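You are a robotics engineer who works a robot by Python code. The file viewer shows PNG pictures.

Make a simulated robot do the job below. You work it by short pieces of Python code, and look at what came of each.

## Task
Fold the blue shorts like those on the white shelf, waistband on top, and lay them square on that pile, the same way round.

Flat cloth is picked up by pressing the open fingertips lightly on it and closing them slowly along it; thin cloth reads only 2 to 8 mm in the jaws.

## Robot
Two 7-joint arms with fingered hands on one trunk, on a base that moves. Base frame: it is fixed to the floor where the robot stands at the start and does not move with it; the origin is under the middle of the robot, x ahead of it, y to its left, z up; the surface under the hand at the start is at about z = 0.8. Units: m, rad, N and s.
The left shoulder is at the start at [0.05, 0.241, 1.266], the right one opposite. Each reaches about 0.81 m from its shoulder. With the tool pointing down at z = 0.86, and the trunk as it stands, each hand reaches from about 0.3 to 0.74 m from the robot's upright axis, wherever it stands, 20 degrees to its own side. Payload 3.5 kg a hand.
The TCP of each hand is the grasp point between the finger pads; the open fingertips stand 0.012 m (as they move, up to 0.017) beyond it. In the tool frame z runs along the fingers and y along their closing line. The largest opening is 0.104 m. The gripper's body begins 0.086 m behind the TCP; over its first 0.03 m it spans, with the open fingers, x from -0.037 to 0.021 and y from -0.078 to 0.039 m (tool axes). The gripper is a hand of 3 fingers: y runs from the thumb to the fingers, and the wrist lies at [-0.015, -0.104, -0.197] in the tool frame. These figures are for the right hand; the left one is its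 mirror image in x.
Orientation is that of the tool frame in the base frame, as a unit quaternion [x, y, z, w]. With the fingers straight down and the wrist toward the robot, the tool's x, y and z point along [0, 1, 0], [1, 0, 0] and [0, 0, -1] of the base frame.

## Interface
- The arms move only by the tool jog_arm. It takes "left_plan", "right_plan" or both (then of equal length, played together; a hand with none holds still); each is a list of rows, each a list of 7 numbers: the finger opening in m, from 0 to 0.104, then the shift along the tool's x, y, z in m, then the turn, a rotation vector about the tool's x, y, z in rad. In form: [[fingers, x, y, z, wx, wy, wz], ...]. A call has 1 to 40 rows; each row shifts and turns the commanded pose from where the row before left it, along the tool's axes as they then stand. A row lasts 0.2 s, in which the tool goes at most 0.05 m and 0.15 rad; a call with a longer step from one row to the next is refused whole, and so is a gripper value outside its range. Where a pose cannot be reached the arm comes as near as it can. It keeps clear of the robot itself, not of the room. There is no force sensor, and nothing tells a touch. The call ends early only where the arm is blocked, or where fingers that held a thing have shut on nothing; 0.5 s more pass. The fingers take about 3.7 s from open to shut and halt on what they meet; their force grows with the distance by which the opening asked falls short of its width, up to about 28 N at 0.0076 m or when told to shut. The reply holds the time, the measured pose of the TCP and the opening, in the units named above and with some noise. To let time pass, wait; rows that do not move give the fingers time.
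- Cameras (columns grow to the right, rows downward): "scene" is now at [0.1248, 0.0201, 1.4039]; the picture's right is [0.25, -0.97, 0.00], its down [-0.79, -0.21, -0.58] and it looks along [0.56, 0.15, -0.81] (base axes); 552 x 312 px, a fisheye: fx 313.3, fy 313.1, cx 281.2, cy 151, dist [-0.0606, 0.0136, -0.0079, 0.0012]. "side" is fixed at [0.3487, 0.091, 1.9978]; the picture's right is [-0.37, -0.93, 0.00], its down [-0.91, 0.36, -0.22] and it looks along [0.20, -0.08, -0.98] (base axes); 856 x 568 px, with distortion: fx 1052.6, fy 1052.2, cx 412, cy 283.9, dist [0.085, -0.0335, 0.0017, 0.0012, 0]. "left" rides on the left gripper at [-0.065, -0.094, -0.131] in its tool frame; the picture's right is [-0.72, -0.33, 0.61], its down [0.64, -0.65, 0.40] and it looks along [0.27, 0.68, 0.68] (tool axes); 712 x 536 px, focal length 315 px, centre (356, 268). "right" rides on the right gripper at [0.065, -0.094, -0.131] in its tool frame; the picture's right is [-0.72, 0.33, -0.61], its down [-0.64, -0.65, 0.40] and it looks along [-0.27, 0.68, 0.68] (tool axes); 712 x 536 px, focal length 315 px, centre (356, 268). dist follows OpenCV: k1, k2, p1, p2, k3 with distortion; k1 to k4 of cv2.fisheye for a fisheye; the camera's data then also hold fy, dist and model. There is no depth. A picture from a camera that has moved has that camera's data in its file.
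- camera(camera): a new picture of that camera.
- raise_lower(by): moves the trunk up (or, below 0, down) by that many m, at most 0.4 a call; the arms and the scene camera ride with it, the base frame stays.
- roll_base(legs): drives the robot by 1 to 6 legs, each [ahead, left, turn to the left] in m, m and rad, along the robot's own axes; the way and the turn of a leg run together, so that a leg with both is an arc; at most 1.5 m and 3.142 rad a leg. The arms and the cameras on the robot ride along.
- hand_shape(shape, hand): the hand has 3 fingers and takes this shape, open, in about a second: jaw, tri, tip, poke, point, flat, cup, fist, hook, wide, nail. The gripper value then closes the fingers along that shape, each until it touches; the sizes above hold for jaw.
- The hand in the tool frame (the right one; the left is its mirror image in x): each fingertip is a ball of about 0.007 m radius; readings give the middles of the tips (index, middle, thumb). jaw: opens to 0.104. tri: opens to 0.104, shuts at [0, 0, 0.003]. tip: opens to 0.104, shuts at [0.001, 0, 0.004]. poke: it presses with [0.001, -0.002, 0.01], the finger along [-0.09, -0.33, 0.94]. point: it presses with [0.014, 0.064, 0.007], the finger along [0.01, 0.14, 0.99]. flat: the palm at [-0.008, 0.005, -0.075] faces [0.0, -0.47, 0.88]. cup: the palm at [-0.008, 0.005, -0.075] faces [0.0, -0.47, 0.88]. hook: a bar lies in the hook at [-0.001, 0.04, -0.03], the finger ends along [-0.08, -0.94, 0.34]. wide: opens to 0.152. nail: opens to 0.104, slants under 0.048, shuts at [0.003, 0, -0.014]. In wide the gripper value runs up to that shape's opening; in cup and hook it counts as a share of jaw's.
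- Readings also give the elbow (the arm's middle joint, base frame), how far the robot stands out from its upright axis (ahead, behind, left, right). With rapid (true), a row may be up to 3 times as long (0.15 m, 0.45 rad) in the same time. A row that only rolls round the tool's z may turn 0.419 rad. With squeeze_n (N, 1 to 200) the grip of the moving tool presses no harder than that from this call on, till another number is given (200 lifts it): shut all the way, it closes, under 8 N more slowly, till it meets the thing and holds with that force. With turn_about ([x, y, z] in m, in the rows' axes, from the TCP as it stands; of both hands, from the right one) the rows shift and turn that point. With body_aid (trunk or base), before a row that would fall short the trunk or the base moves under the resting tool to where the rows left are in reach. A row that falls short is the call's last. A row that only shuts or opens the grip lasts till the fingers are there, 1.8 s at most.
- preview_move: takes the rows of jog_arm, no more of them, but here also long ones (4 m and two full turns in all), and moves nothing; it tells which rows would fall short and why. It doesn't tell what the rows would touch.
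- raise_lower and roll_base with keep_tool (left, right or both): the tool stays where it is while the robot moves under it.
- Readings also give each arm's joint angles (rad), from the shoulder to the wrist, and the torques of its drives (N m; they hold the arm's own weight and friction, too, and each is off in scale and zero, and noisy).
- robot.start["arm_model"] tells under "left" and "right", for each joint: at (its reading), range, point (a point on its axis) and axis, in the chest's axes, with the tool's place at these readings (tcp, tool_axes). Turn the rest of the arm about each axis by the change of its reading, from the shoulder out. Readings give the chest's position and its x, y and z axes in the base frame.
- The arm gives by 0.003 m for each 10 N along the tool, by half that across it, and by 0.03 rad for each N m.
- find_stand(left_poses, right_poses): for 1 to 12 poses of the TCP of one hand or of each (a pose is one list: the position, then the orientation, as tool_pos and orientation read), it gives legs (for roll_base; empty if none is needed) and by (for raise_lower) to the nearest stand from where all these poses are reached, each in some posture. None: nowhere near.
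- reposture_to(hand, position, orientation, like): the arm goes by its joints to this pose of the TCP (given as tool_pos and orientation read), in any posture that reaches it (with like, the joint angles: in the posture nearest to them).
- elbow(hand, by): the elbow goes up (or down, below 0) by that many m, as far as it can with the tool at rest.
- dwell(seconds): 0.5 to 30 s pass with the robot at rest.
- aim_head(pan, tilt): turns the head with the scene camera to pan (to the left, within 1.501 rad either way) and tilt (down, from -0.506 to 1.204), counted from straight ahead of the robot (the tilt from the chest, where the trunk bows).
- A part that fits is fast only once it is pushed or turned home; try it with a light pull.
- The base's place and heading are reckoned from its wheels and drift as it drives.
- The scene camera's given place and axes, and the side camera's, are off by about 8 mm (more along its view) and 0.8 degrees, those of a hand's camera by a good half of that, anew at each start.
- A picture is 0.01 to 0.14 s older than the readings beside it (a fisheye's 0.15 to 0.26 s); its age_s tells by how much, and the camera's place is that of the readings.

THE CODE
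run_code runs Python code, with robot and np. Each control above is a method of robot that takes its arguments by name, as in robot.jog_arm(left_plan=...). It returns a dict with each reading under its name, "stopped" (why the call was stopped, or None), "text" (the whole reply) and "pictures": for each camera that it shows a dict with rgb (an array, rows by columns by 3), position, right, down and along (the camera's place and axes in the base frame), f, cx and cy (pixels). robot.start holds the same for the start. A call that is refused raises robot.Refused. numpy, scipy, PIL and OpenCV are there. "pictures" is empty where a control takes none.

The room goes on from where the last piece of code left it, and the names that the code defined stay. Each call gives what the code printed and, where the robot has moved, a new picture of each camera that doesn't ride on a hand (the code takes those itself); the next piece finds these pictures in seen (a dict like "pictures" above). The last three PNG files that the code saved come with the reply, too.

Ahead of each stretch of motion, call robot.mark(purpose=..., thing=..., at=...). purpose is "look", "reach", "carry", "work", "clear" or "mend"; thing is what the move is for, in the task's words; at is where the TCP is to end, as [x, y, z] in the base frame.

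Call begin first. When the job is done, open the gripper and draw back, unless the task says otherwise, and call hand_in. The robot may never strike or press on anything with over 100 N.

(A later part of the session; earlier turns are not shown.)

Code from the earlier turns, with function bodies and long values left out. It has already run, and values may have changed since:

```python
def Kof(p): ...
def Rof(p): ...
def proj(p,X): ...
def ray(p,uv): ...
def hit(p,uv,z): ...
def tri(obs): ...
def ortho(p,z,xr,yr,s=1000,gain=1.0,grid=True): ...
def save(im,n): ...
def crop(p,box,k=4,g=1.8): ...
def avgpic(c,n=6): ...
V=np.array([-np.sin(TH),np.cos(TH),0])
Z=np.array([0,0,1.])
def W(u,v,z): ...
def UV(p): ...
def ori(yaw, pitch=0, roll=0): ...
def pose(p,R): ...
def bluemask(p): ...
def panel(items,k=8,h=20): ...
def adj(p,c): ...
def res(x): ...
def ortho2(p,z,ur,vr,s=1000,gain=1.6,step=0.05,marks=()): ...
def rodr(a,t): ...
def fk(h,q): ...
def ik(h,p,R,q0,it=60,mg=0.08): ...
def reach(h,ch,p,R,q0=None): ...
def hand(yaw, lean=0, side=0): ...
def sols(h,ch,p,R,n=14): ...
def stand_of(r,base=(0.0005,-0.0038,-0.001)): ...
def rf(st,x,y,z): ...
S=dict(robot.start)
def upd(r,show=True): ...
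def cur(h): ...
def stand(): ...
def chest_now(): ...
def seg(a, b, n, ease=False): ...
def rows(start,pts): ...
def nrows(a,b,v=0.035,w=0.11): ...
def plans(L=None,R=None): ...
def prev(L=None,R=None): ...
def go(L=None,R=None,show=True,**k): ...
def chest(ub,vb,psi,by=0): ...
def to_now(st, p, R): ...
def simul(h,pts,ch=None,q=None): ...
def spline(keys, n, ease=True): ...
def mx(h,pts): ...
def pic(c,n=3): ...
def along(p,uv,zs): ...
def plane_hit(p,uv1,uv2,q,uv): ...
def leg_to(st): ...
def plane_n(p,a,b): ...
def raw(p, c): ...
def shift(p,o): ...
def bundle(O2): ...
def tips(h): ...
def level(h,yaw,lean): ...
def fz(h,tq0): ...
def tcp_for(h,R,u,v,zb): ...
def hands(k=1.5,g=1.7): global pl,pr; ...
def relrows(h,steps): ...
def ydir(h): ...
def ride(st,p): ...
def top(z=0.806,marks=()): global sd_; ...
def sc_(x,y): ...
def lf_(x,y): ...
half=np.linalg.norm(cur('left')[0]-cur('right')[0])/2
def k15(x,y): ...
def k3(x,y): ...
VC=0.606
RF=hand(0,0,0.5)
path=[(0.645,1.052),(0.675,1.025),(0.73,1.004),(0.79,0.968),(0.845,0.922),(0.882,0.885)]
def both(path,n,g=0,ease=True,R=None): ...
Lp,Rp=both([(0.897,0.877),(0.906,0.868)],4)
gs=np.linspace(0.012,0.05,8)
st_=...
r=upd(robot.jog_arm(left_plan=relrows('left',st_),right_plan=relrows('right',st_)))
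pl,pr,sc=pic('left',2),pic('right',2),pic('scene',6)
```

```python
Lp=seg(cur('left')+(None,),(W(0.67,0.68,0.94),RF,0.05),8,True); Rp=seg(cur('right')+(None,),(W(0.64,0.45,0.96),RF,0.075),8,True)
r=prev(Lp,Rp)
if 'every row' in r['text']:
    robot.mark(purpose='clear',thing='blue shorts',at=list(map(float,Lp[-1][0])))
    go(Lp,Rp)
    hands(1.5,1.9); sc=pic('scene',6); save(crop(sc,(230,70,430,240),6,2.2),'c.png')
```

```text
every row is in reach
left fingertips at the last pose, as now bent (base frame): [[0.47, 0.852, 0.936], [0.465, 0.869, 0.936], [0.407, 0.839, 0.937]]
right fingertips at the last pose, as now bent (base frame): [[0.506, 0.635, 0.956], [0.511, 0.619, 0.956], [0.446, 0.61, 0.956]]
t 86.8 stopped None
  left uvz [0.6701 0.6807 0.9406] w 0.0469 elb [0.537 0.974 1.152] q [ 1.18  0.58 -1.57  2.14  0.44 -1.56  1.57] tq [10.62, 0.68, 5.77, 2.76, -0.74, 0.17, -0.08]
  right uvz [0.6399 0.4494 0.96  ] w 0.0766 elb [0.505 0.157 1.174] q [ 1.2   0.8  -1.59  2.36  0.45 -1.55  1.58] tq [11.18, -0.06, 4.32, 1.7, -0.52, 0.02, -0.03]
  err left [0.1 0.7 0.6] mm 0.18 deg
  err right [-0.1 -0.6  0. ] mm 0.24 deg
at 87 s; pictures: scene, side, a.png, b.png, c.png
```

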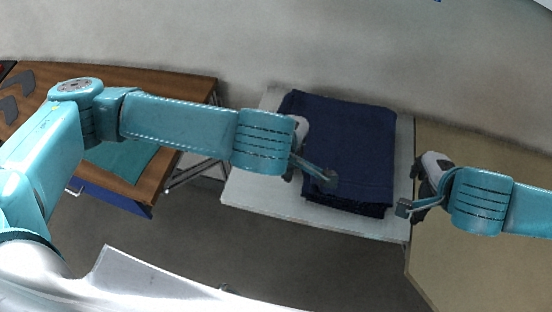

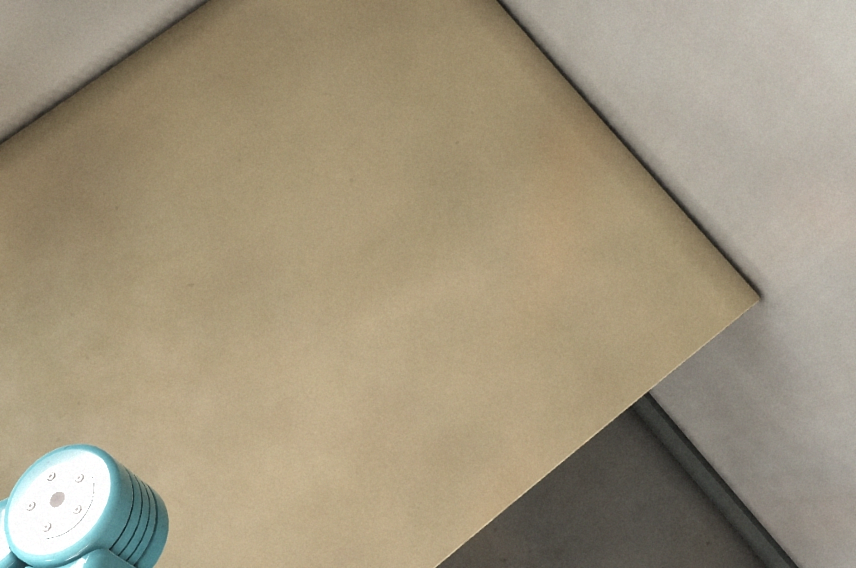

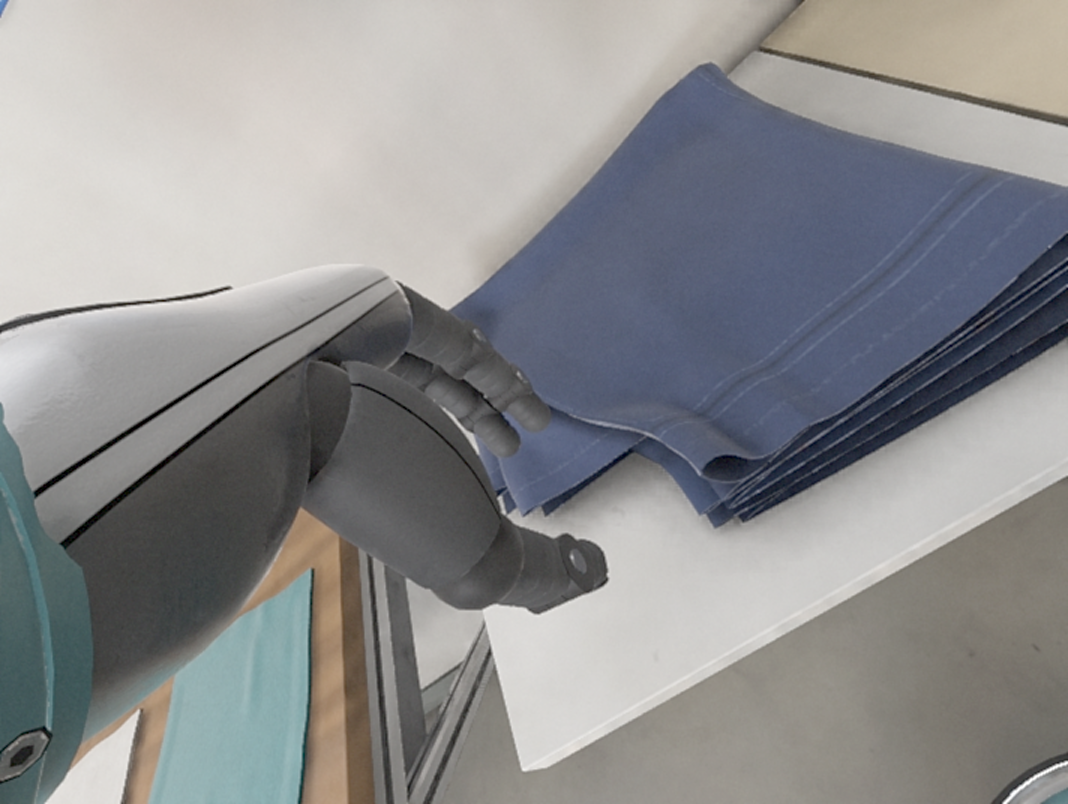

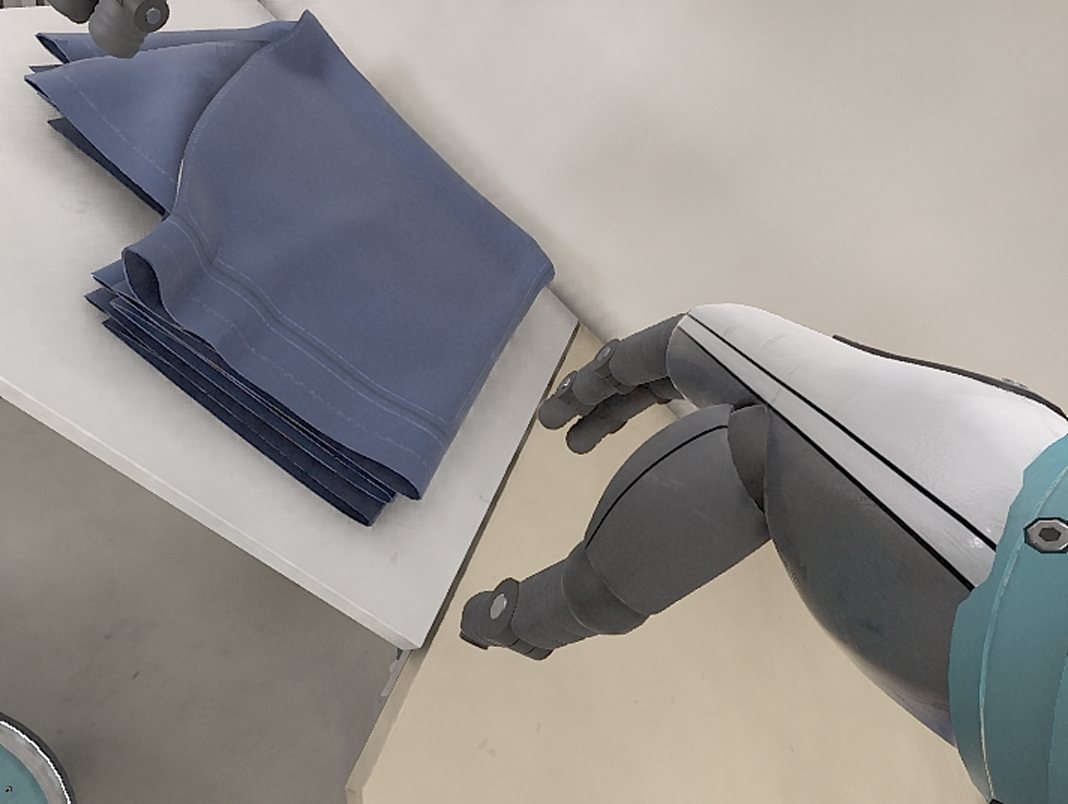

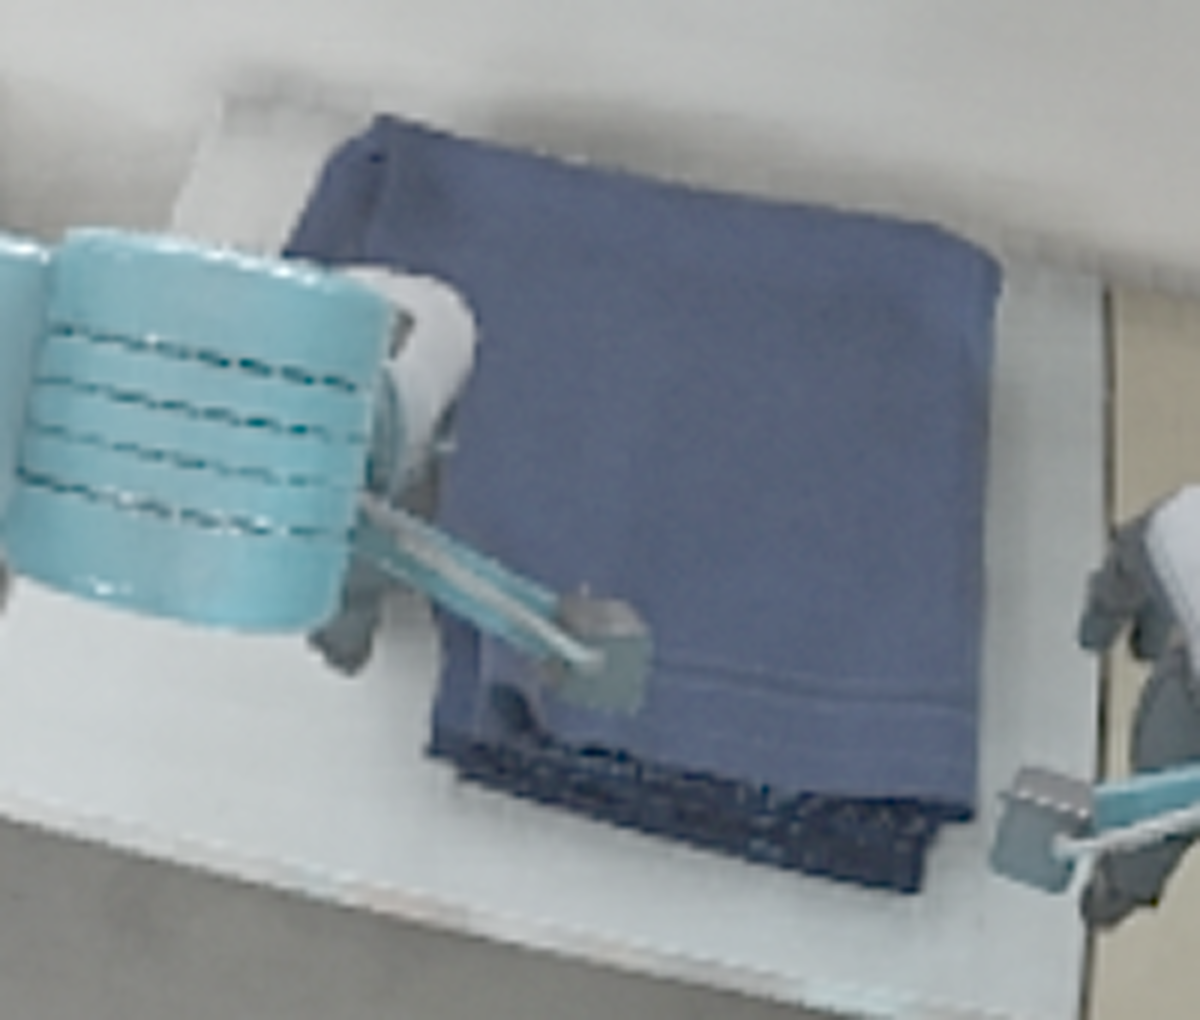

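```python
def k6(x,y): return (230+(x+0.5)/6-0.5,70+(y+0.5)/6-0.5)
for nm,o in [('loop tip',[(pl,k15(701,473)),(pr,k15(123,250))]),('loop base',[(pl,k15(765,461)),(pr,k15(163,313))]),
  ('our lower waist corner',[(pl,k15(722,500)),(pr,k15(112,288))]),
  ('pile top waist left',[(pl,k15(699,515)),(pr,k15(91,273))]),('pile low waist left',[(pl,k15(743,521)),(pr,k15(103,322))]),
  ('our waist right',[(pr,k15(419,499)),(sc,k6(974,818))]),('pile waist right',[(pr,k15(371,526)),(sc,k6(921,892))]),('pile top waist right',[(pr,k15(392,500)),(sc,k6(940,835))]),
  ('our far right',[(pl,k15(712,63)),(pr,k15(552,262)),(sc,k6(1000,260))]),('our far left',[(pr,k15(307,10)),(sc,k6(382,115))]),
  ('hem top',[(pl,k15(523,514)),(pr,k15(25,79))]),('hem under',[(pr,k15(37,35)),(pl,k15(498,492))])]:
    X,e=tri(o); print(nm,UV(X),e)
save(crop(pl,(400,230,600,380),6,2.0),'a.png'); save(crop(pr,(0,0,400,370),3,2.0),'b.png')
```

```text
loop tip [0.674  0.6428 0.8643] [array([-0.4, -0.8]), array([-0.8,  0.4])]
loop base [0.6697 0.6182 0.8465] [array([-0.7, -1.3]), array([-1.3,  0.7])]
our lower waist corner [0.6724 0.6461 0.8318] [array([-0.5, -0.9]), array([-1. ,  0.5])]
pile top waist left [0.6768 0.6614 0.8226] [array([-0.4, -0.9]), array([-1.1,  0.5])]
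pile low waist left [0.669  0.6471 0.8022] [array([-0.3, -0.7]), array([-0.8,  0.4])]
our waist right [0.6984 0.4491 0.7991] [array([ 0.3, -0.8]), array([0.1, 0.4])]
pile waist right [0.663  0.4671 0.8008] [array([-0.2, -0.8]), array([0.2, 0.3])]
pile top waist right [0.6616 0.4745 0.8496] [array([ 0.2, -1.5]), array([0.2, 0.5])]
our far right [0.9093 0.4735 0.8766] [array([-5.7, -2.2]), array([1.2, 3.4]), array([-0.8,  1.3])]
our far left [0.9271 0.7383 0.8731] [array([ 1.3, -0.1]), array([-0.4,  0.4])]
hem top [0.7338 0.7511 0.84  ] [array([0.2, 0.4]), array([ 0.5, -0.3])]
hem under [0.7362 0.7449 0.8695] [array([ 0.6, -0.5]), array([0.3, 0.5])]
at 87 s; pictures: a.png, b.png
```

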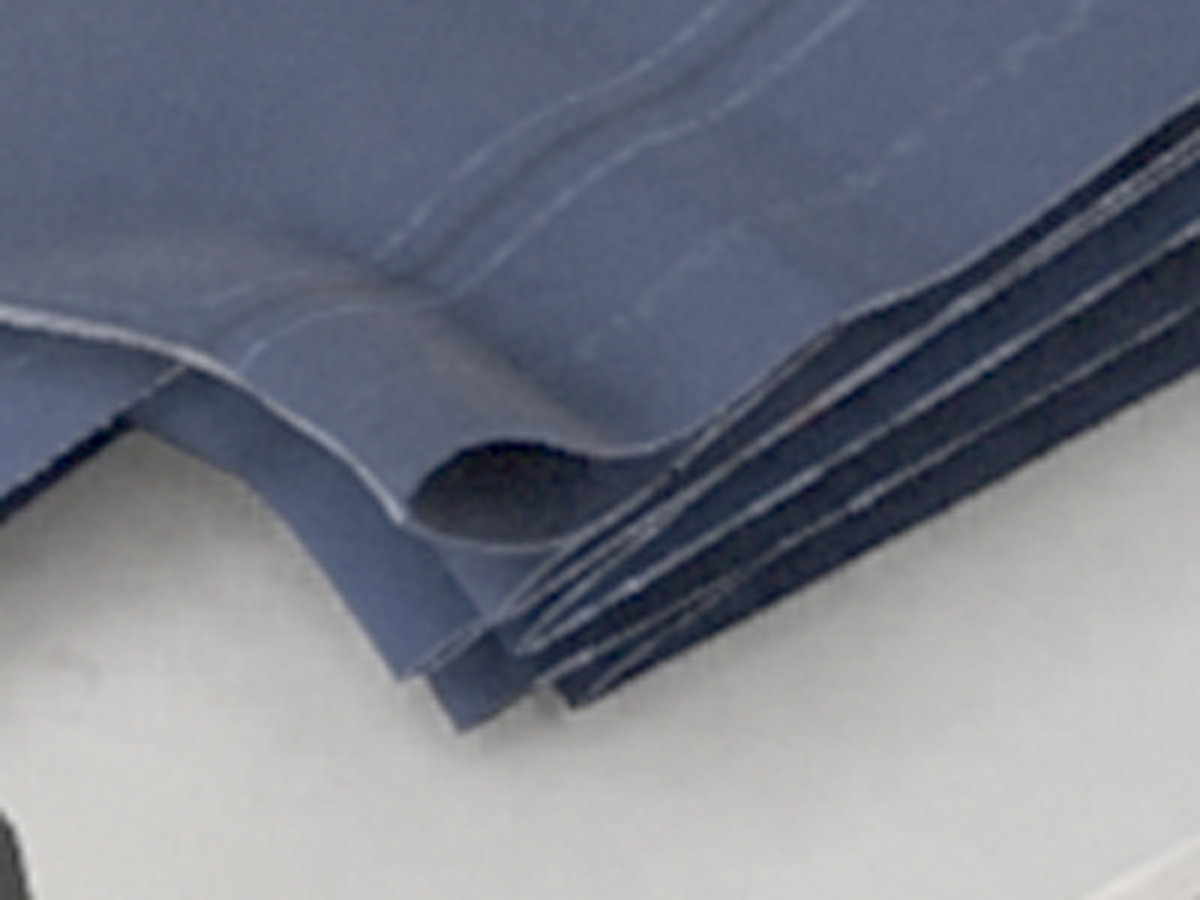

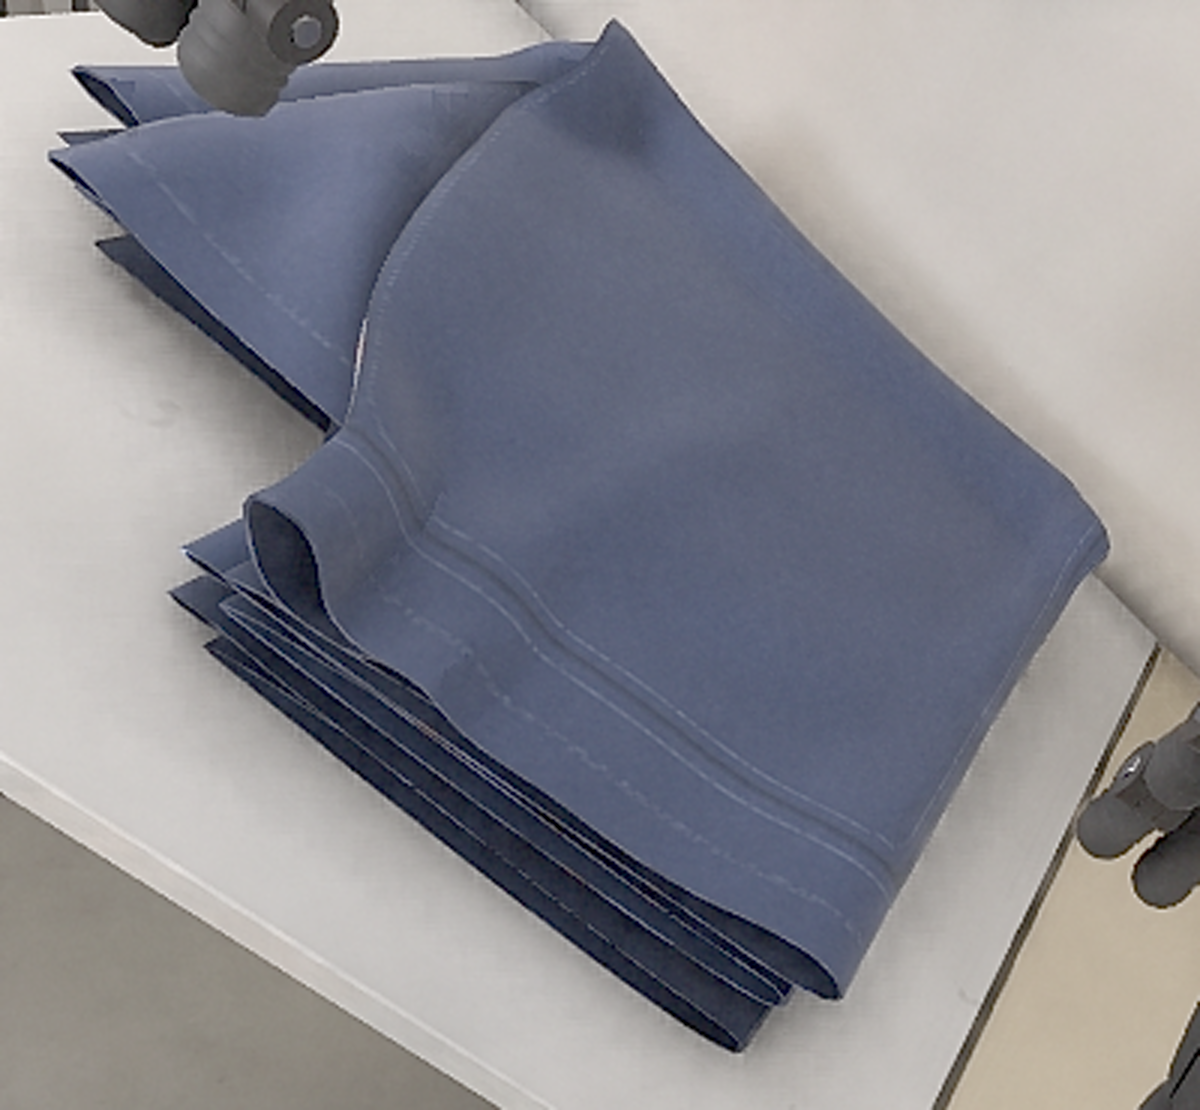

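```python
g=0.047
k=[cur('left')+(g,),(W(0.662,0.60,0.905),RF,g),(W(0.659,0.572,0.868),RF,g)]
Lp=spline(k,6)
Lp+=seg(Lp[-1],(W(0.659,0.577,0.849),RF,g),2)
Lp+=seg(Lp[-1],(W(0.659,0.665,0.846),RF,g),8)
Lp+=seg(Lp[-1],(W(0.655,0.682,0.862),RF,g),2)
Lp+=seg(Lp[-1],(W(0.63,0.72,0.95),RF,0.06),4,True)
Rp=seg(cur('right')+(None,),(W(0.62,0.37,0.98),RF,0.104),6,True); Rp+=[Rp[-1]]*(len(Lp)-len(Rp))
r=prev(Lp,Rp)
if 'every row' in r['text']:
    robot.mark(purpose='work',thing='blue shorts',at=list(map(float,W(0.659,0.665,0.846))))
    go(Lp,Rp)
    hands(1.5,1.9); sc=pic('scene',6); save(ortho2(sc,0.845,(0.55,1.0),(0.35,0.85),2000,gain=2.2),'c.png')
```

```text
every row is in reach
left fingertips at the last pose, as now bent (base frame): [[0.42, 0.878, 0.946], [0.415, 0.894, 0.946], [0.357, 0.865, 0.946]]
right fingertips at the last pose, as now bent (base frame): [[0.523, 0.557, 0.976], [0.529, 0.541, 0.976], [0.439, 0.523, 0.976]]
t 91.6 stopped None
  left uvz [0.6295 0.7197 0.9499] w 0.0594 elb [0.516 1.013 1.165] q [ 1.19  0.73 -1.63  2.35  0.42 -1.59  1.63] tq [9.55, 1.11, 5.87, 2.83, -0.63, -0.03, -0.04]
  right uvz [0.6203 0.3704 0.9799] w 0.0977 elb [0.433 0.09  1.211] q [ 1.2   1.14 -1.55  2.5   0.51 -1.39  1.46] tq [7.88, 1.14, 3.93, 1.84, -0.61, 0.04, 0.05]
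  err left [-0.5 -0.3 -0.1] mm 0.2 deg
  err right [ 0.3  0.4 -0.1] mm 0.3 deg
at 94 s; pictures: scene, side, a.png, b.png, c.png
```

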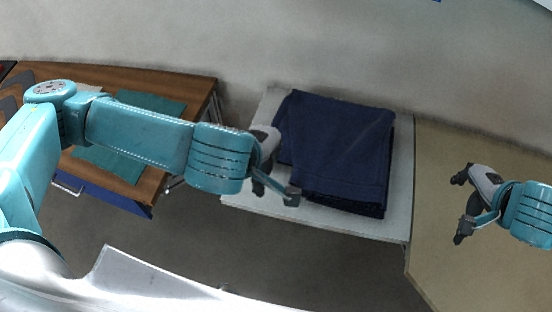

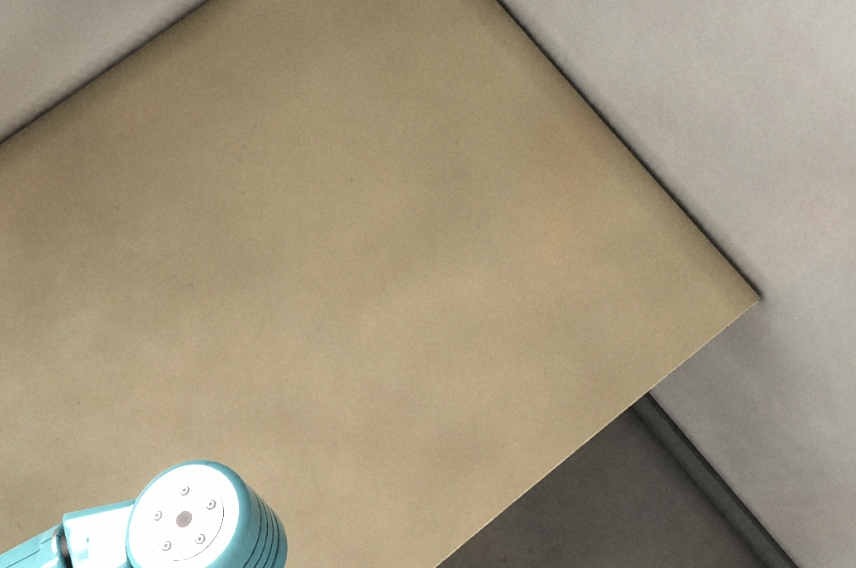

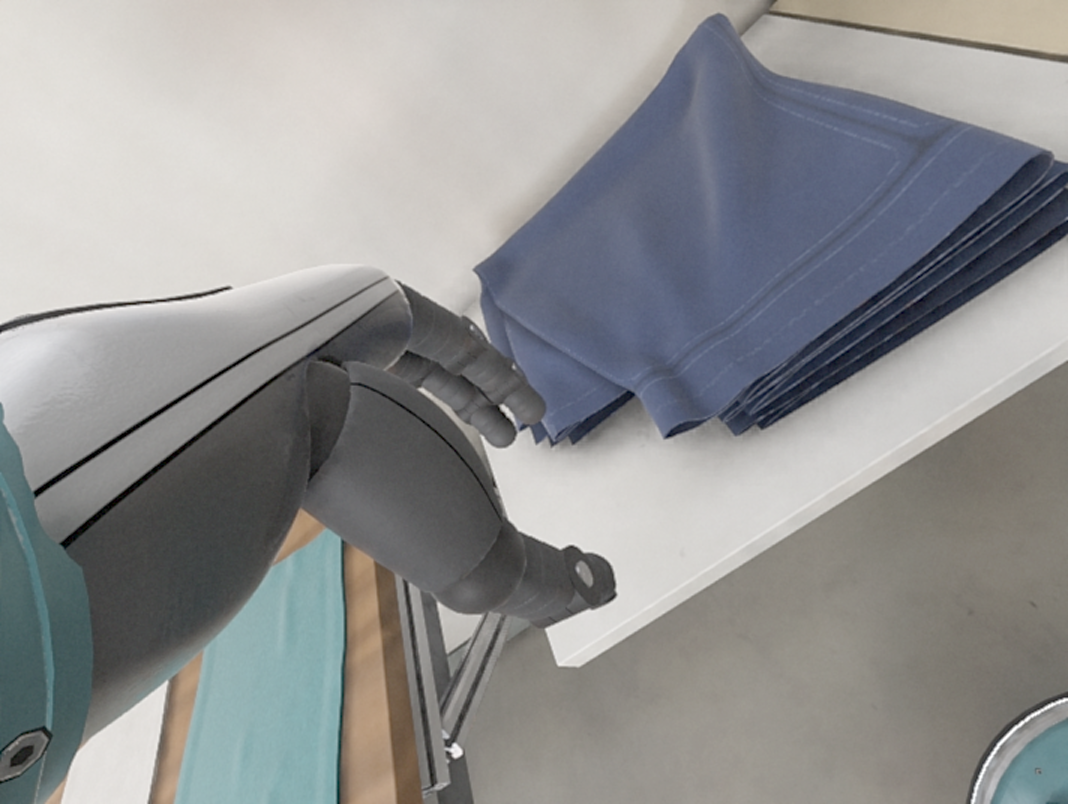

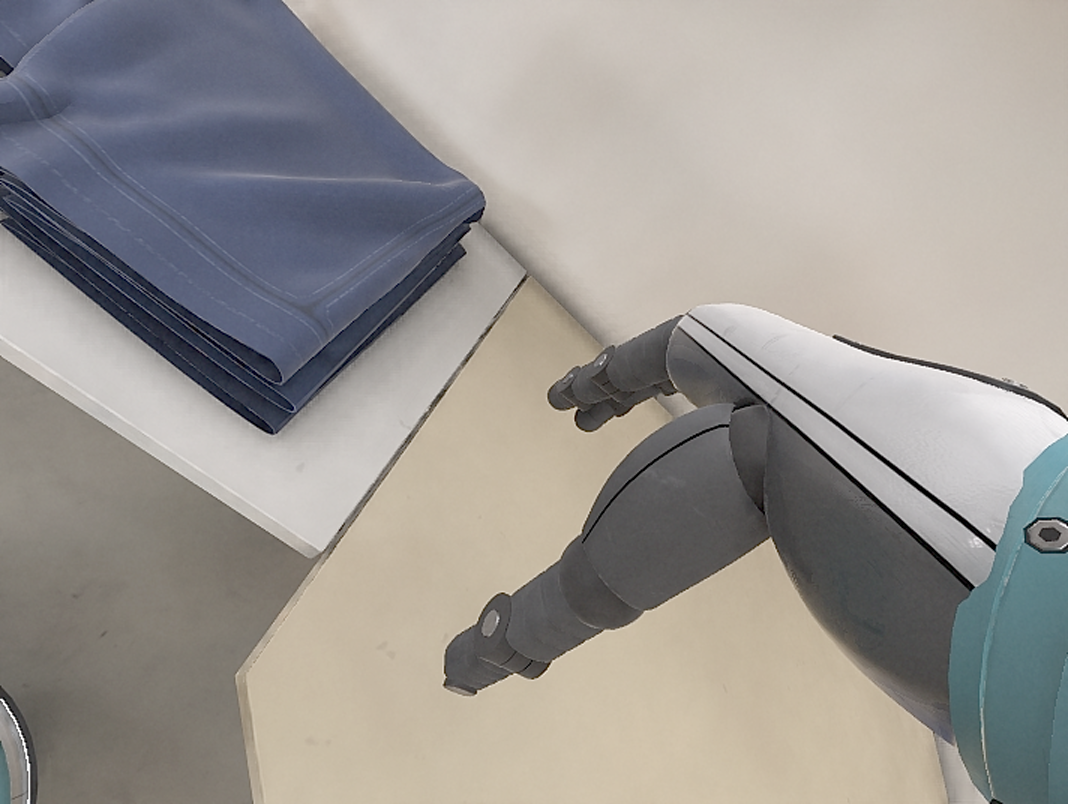

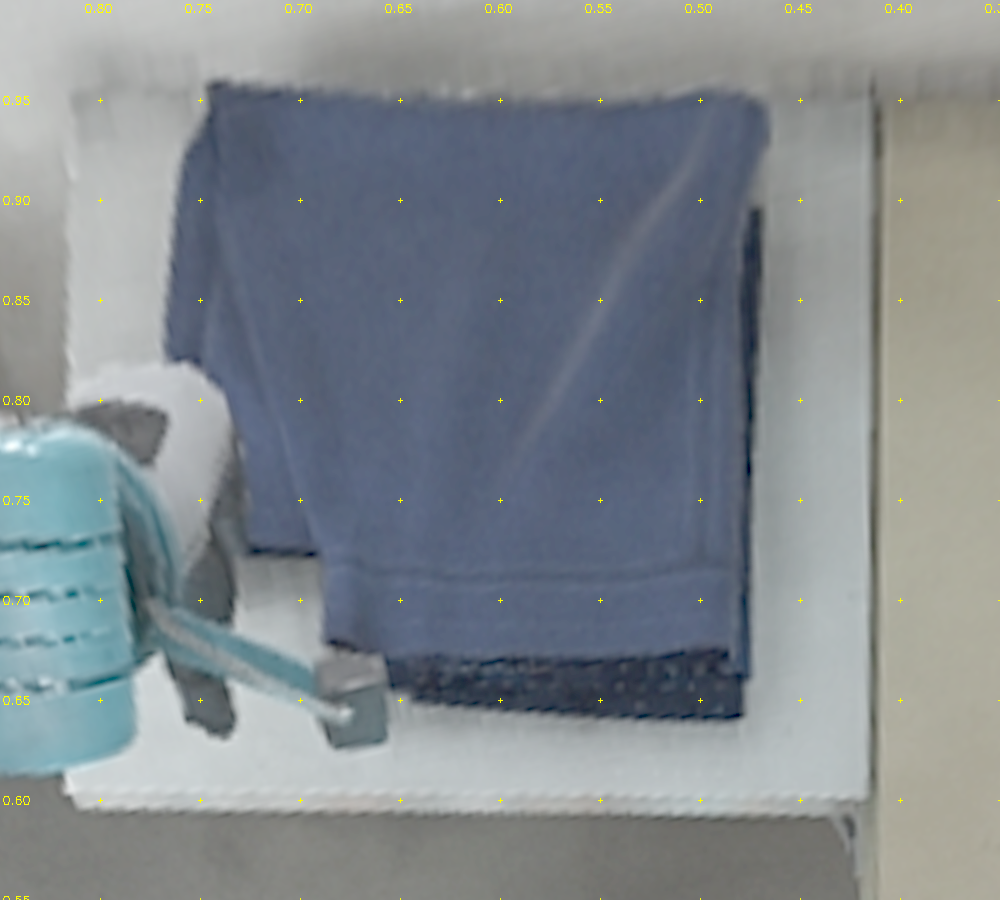

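```python
save(crop(pl,(400,220,560,320),8,2.0),'a.png'); save(crop(pr,(0,0,360,320),3.5,2.0),'b.png')
for z in (0.835,0.845,0.855): print(z,UV(hit(pl,[k15(665,437),k15(722,421),k15(737,434),k15(763,428),k15(1052,153)],z)).round(3).tolist())
print(UV(tri([(pl,k15(1052,153)),(pr,k15(281,384))])[0]),UV(tri([(pl,k15(718,13)),(pr,k15(483,195))])[0]))
save(ortho2(pl,0.84,(0.6,1.0),(0.4,0.8),2500,gain=2.0),'c.png')
```

```text
0.835 [[0.683, 0.691, 0.835], [0.669, 0.661, 0.835], [0.658, 0.659, 0.835], [0.652, 0.648, 0.835], [0.677, 0.475, 0.835]]
0.845 [[0.677, 0.69, 0.845], [0.663, 0.661, 0.845], [0.652, 0.659, 0.845], [0.647, 0.648, 0.845], [0.671, 0.483, 0.845]]
0.855 [[0.67, 0.688, 0.855], [0.658, 0.661, 0.855], [0.647, 0.659, 0.855], [0.642, 0.649, 0.855], [0.665, 0.49, 0.855]]
[0.6706 0.4818 0.8432] [0.9015 0.4791 0.8848]
at 94 s; pictures: a.png, b.png, c.png
```

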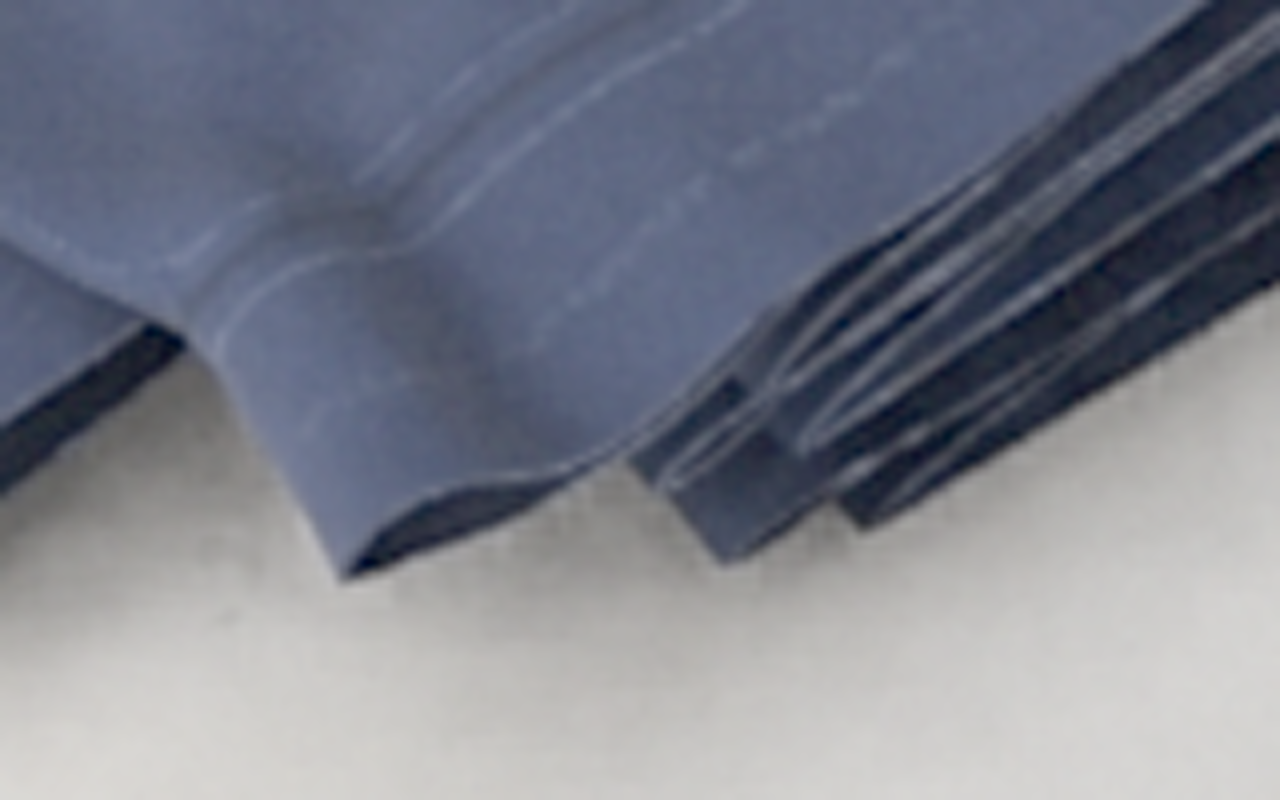

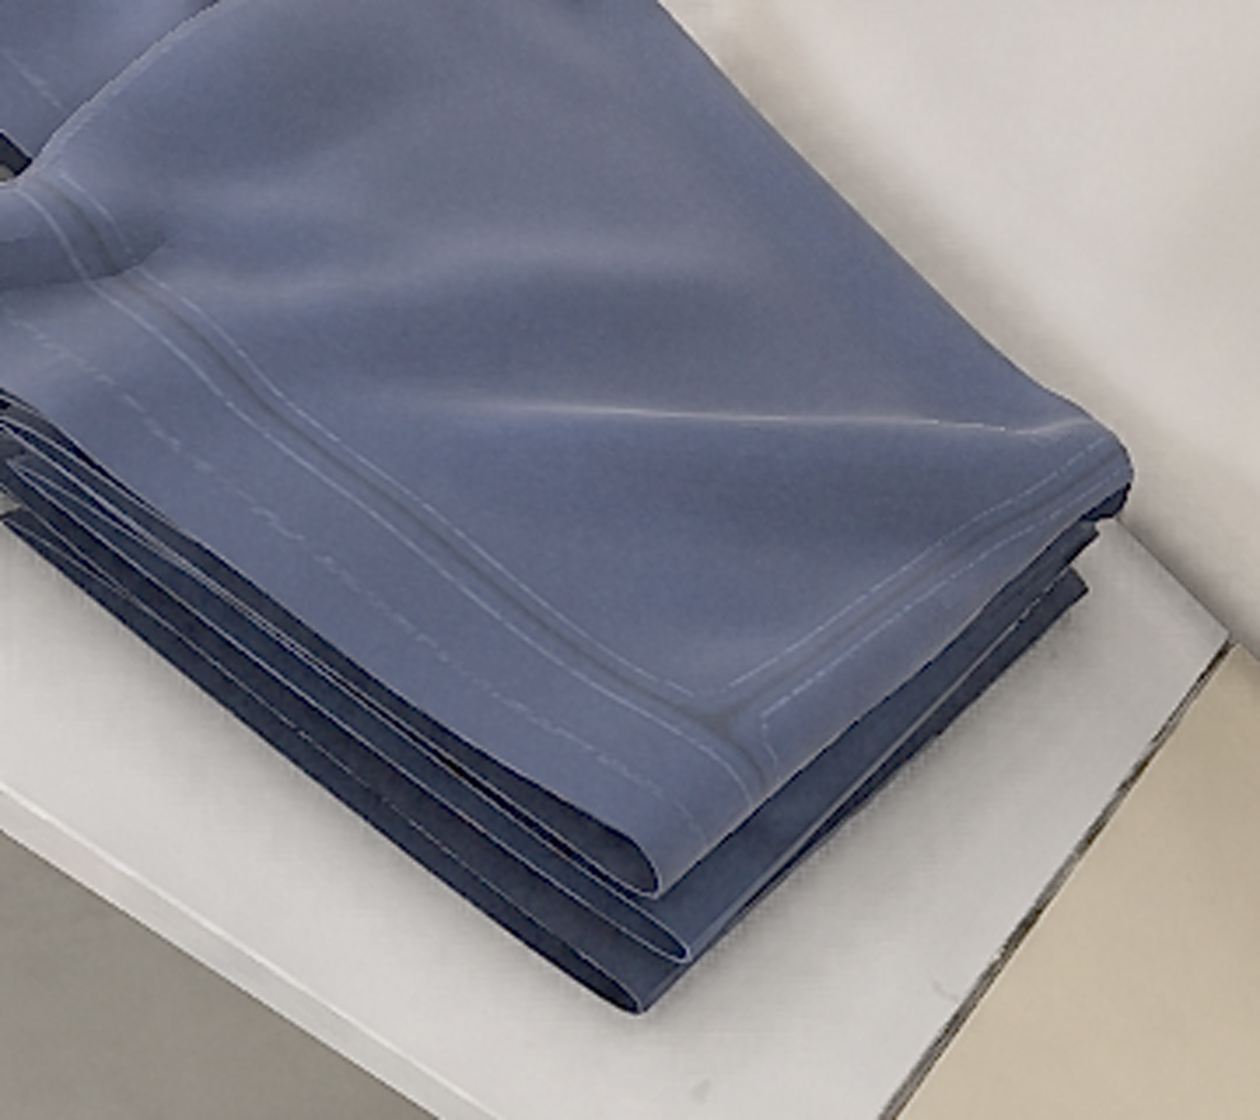

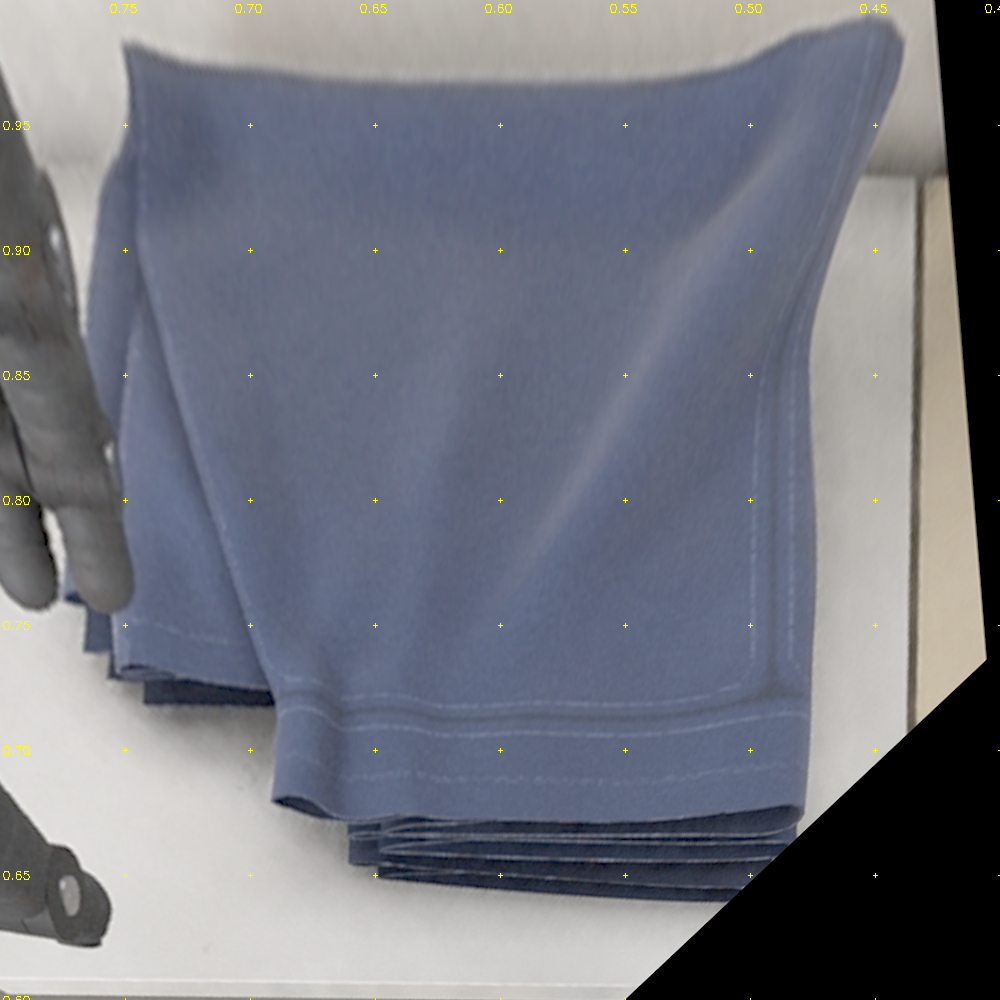

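```python
TQ={h:np.array(S[h+'_joint torques']) for h in('left','right')}
g=0.06
# fingertips stand 0.037 ahead of the TCP at this opening
Lp=spline([cur('left')+(g,),(W(0.658,0.712,0.885),RF,g),(W(0.660,0.710,0.845),RF,g)],8)
Rp=spline([cur('right')+(0.098,),(W(0.655,0.50,0.915),RF,g),(W(0.666,0.528,0.872),RF,g)],6)+seg((W(0.666,0.528,0.872),RF,g),(W(0.666,0.528,0.848),RF,g),2)
r=prev(Lp,Rp); print(mx('right',Rp))
if 'every row' in r['text'] and mx('right',Rp)[0]<0.05:
    robot.mark(purpose='mend',thing='blue shorts',at=list(map(float,Lp[-1][0])))
    go(Lp,Rp)
    for h in('left','right'): print(h,fz(h,TQ[h]),UV(tips(h)))
    hands(1.5,1.9)
```

```text
every row is in reach
left fingertips at the last pose, as now bent (base frame): [[0.457, 0.879, 0.841], [0.452, 0.896, 0.841], [0.383, 0.863, 0.841]]
right fingertips at the last pose, as now bent (base frame): [[0.531, 0.725, 0.846], [0.538, 0.71, 0.845], [0.422, 0.684, 0.846]]
(np.float64(0.04), np.float64(0.001))
t 97.8 stopped None
  left uvz [0.6604 0.7102 0.8442] w 0.0603 elb [0.508 0.989 1.12 ] q [ 1.03  0.63 -1.71  1.99  0.22 -1.34  1.63] tq [9.34, 0.88, 5.78, 3.34, -0.67, 0.12, 0.11]
  right uvz [0.6653 0.5287 0.849 ] w 0.059 elb [0.526 0.242 1.109] q [ 1.03  0.47 -1.69  1.91  0.24 -1.41  1.65] tq [10.07, -0.45, 3.42, 2.53, -0.46, 0.05, 0.04]
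  err left [ 0.4  0.2 -0.8] mm 0.2 deg
  err right [-0.7  0.7  1. ] mm 0.45 deg
left (array([ 0.1,  1. , -0.3]), array([-0.6])) [[0.6974 0.7036 0.8405]
 [0.6975 0.7207 0.8404]
 [0.6217 0.7099 0.8408]]
right (array([ 2.2,  0.3, -3.7]), array([-1.1])) [[0.7032 0.5353 0.8453]
 [0.7014 0.518  0.8453]
 [0.6274 0.5288 0.8456]]
at 98 s; pictures: scene, side, a.png, b.png
```

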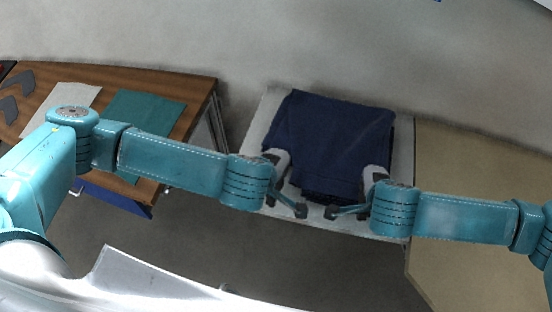

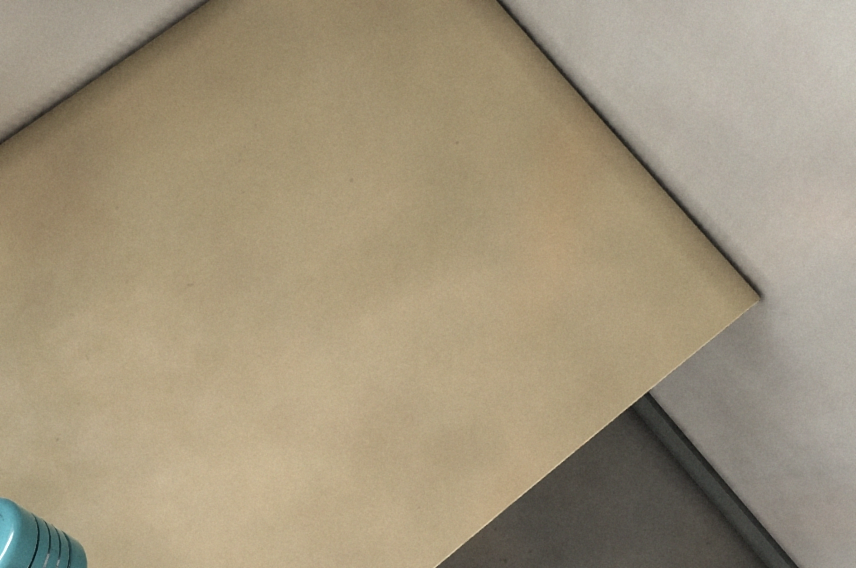

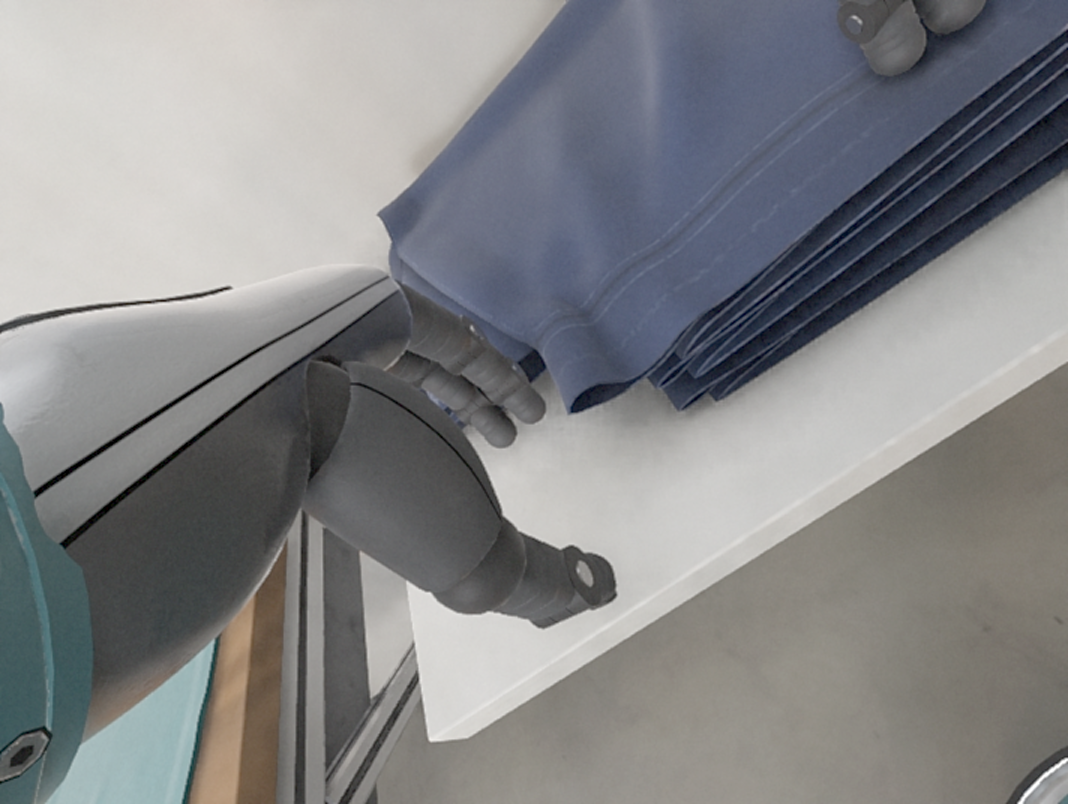

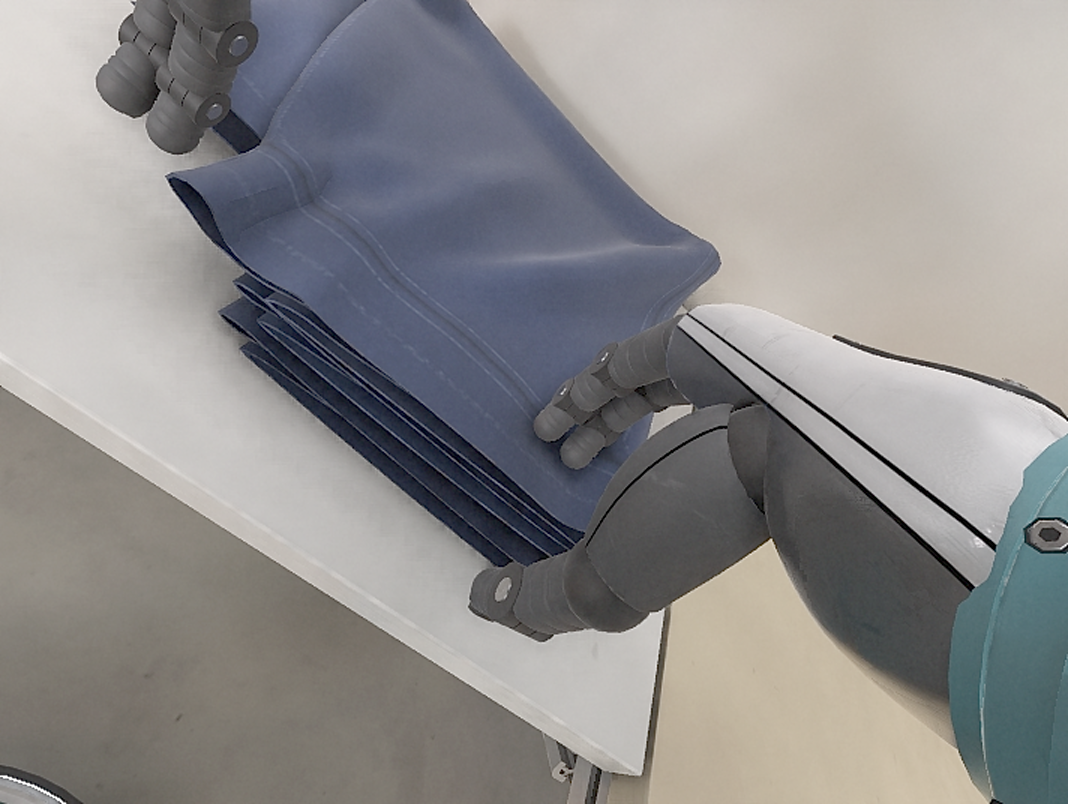

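```python
stL=[(g,-V*0.0047)]*6; stR=[(g,-V*0.002-Z*0.001)]+[(g,-V*0.0042)]*5
r=upd(robot.jog_arm(left_plan=relrows('left',stL),right_plan=relrows('right',stR)))
hands(1.5,1.9)
print(UV(tips('left')),UV(tips('right')))
save(ortho2(pl,0.84,(0.6,1.0),(0.4,0.8),2500,gain=2.0),'c.png')
```

```text
t 99.5 stopped None
  left uvz [0.6602 0.682  0.8444] w 0.0603 elb [0.519 0.964 1.113] q [ 1.03  0.54 -1.71  1.95  0.23 -1.39  1.65] tq [9.5, 0.31, 6.03, 2.94, -0.68, 0.12, 0.05]
  right uvz [0.6657 0.5067 0.8485] w 0.0598 elb [0.518 0.221 1.113] q [ 1.03  0.54 -1.69  1.95  0.24 -1.37  1.63] tq [9.74, 1.09, 3.1, 1.88, -0.2, -0.55, 0.01]
[[0.6972 0.6754 0.8407]
 [0.6973 0.6925 0.8406]
 [0.6215 0.6817 0.841 ]] [[0.7026 0.5135 0.8446]
 [0.7041 0.4965 0.8445]
 [0.6278 0.5067 0.8452]]
at 99 s; pictures: scene, side, a.png, b.png, c.png
```

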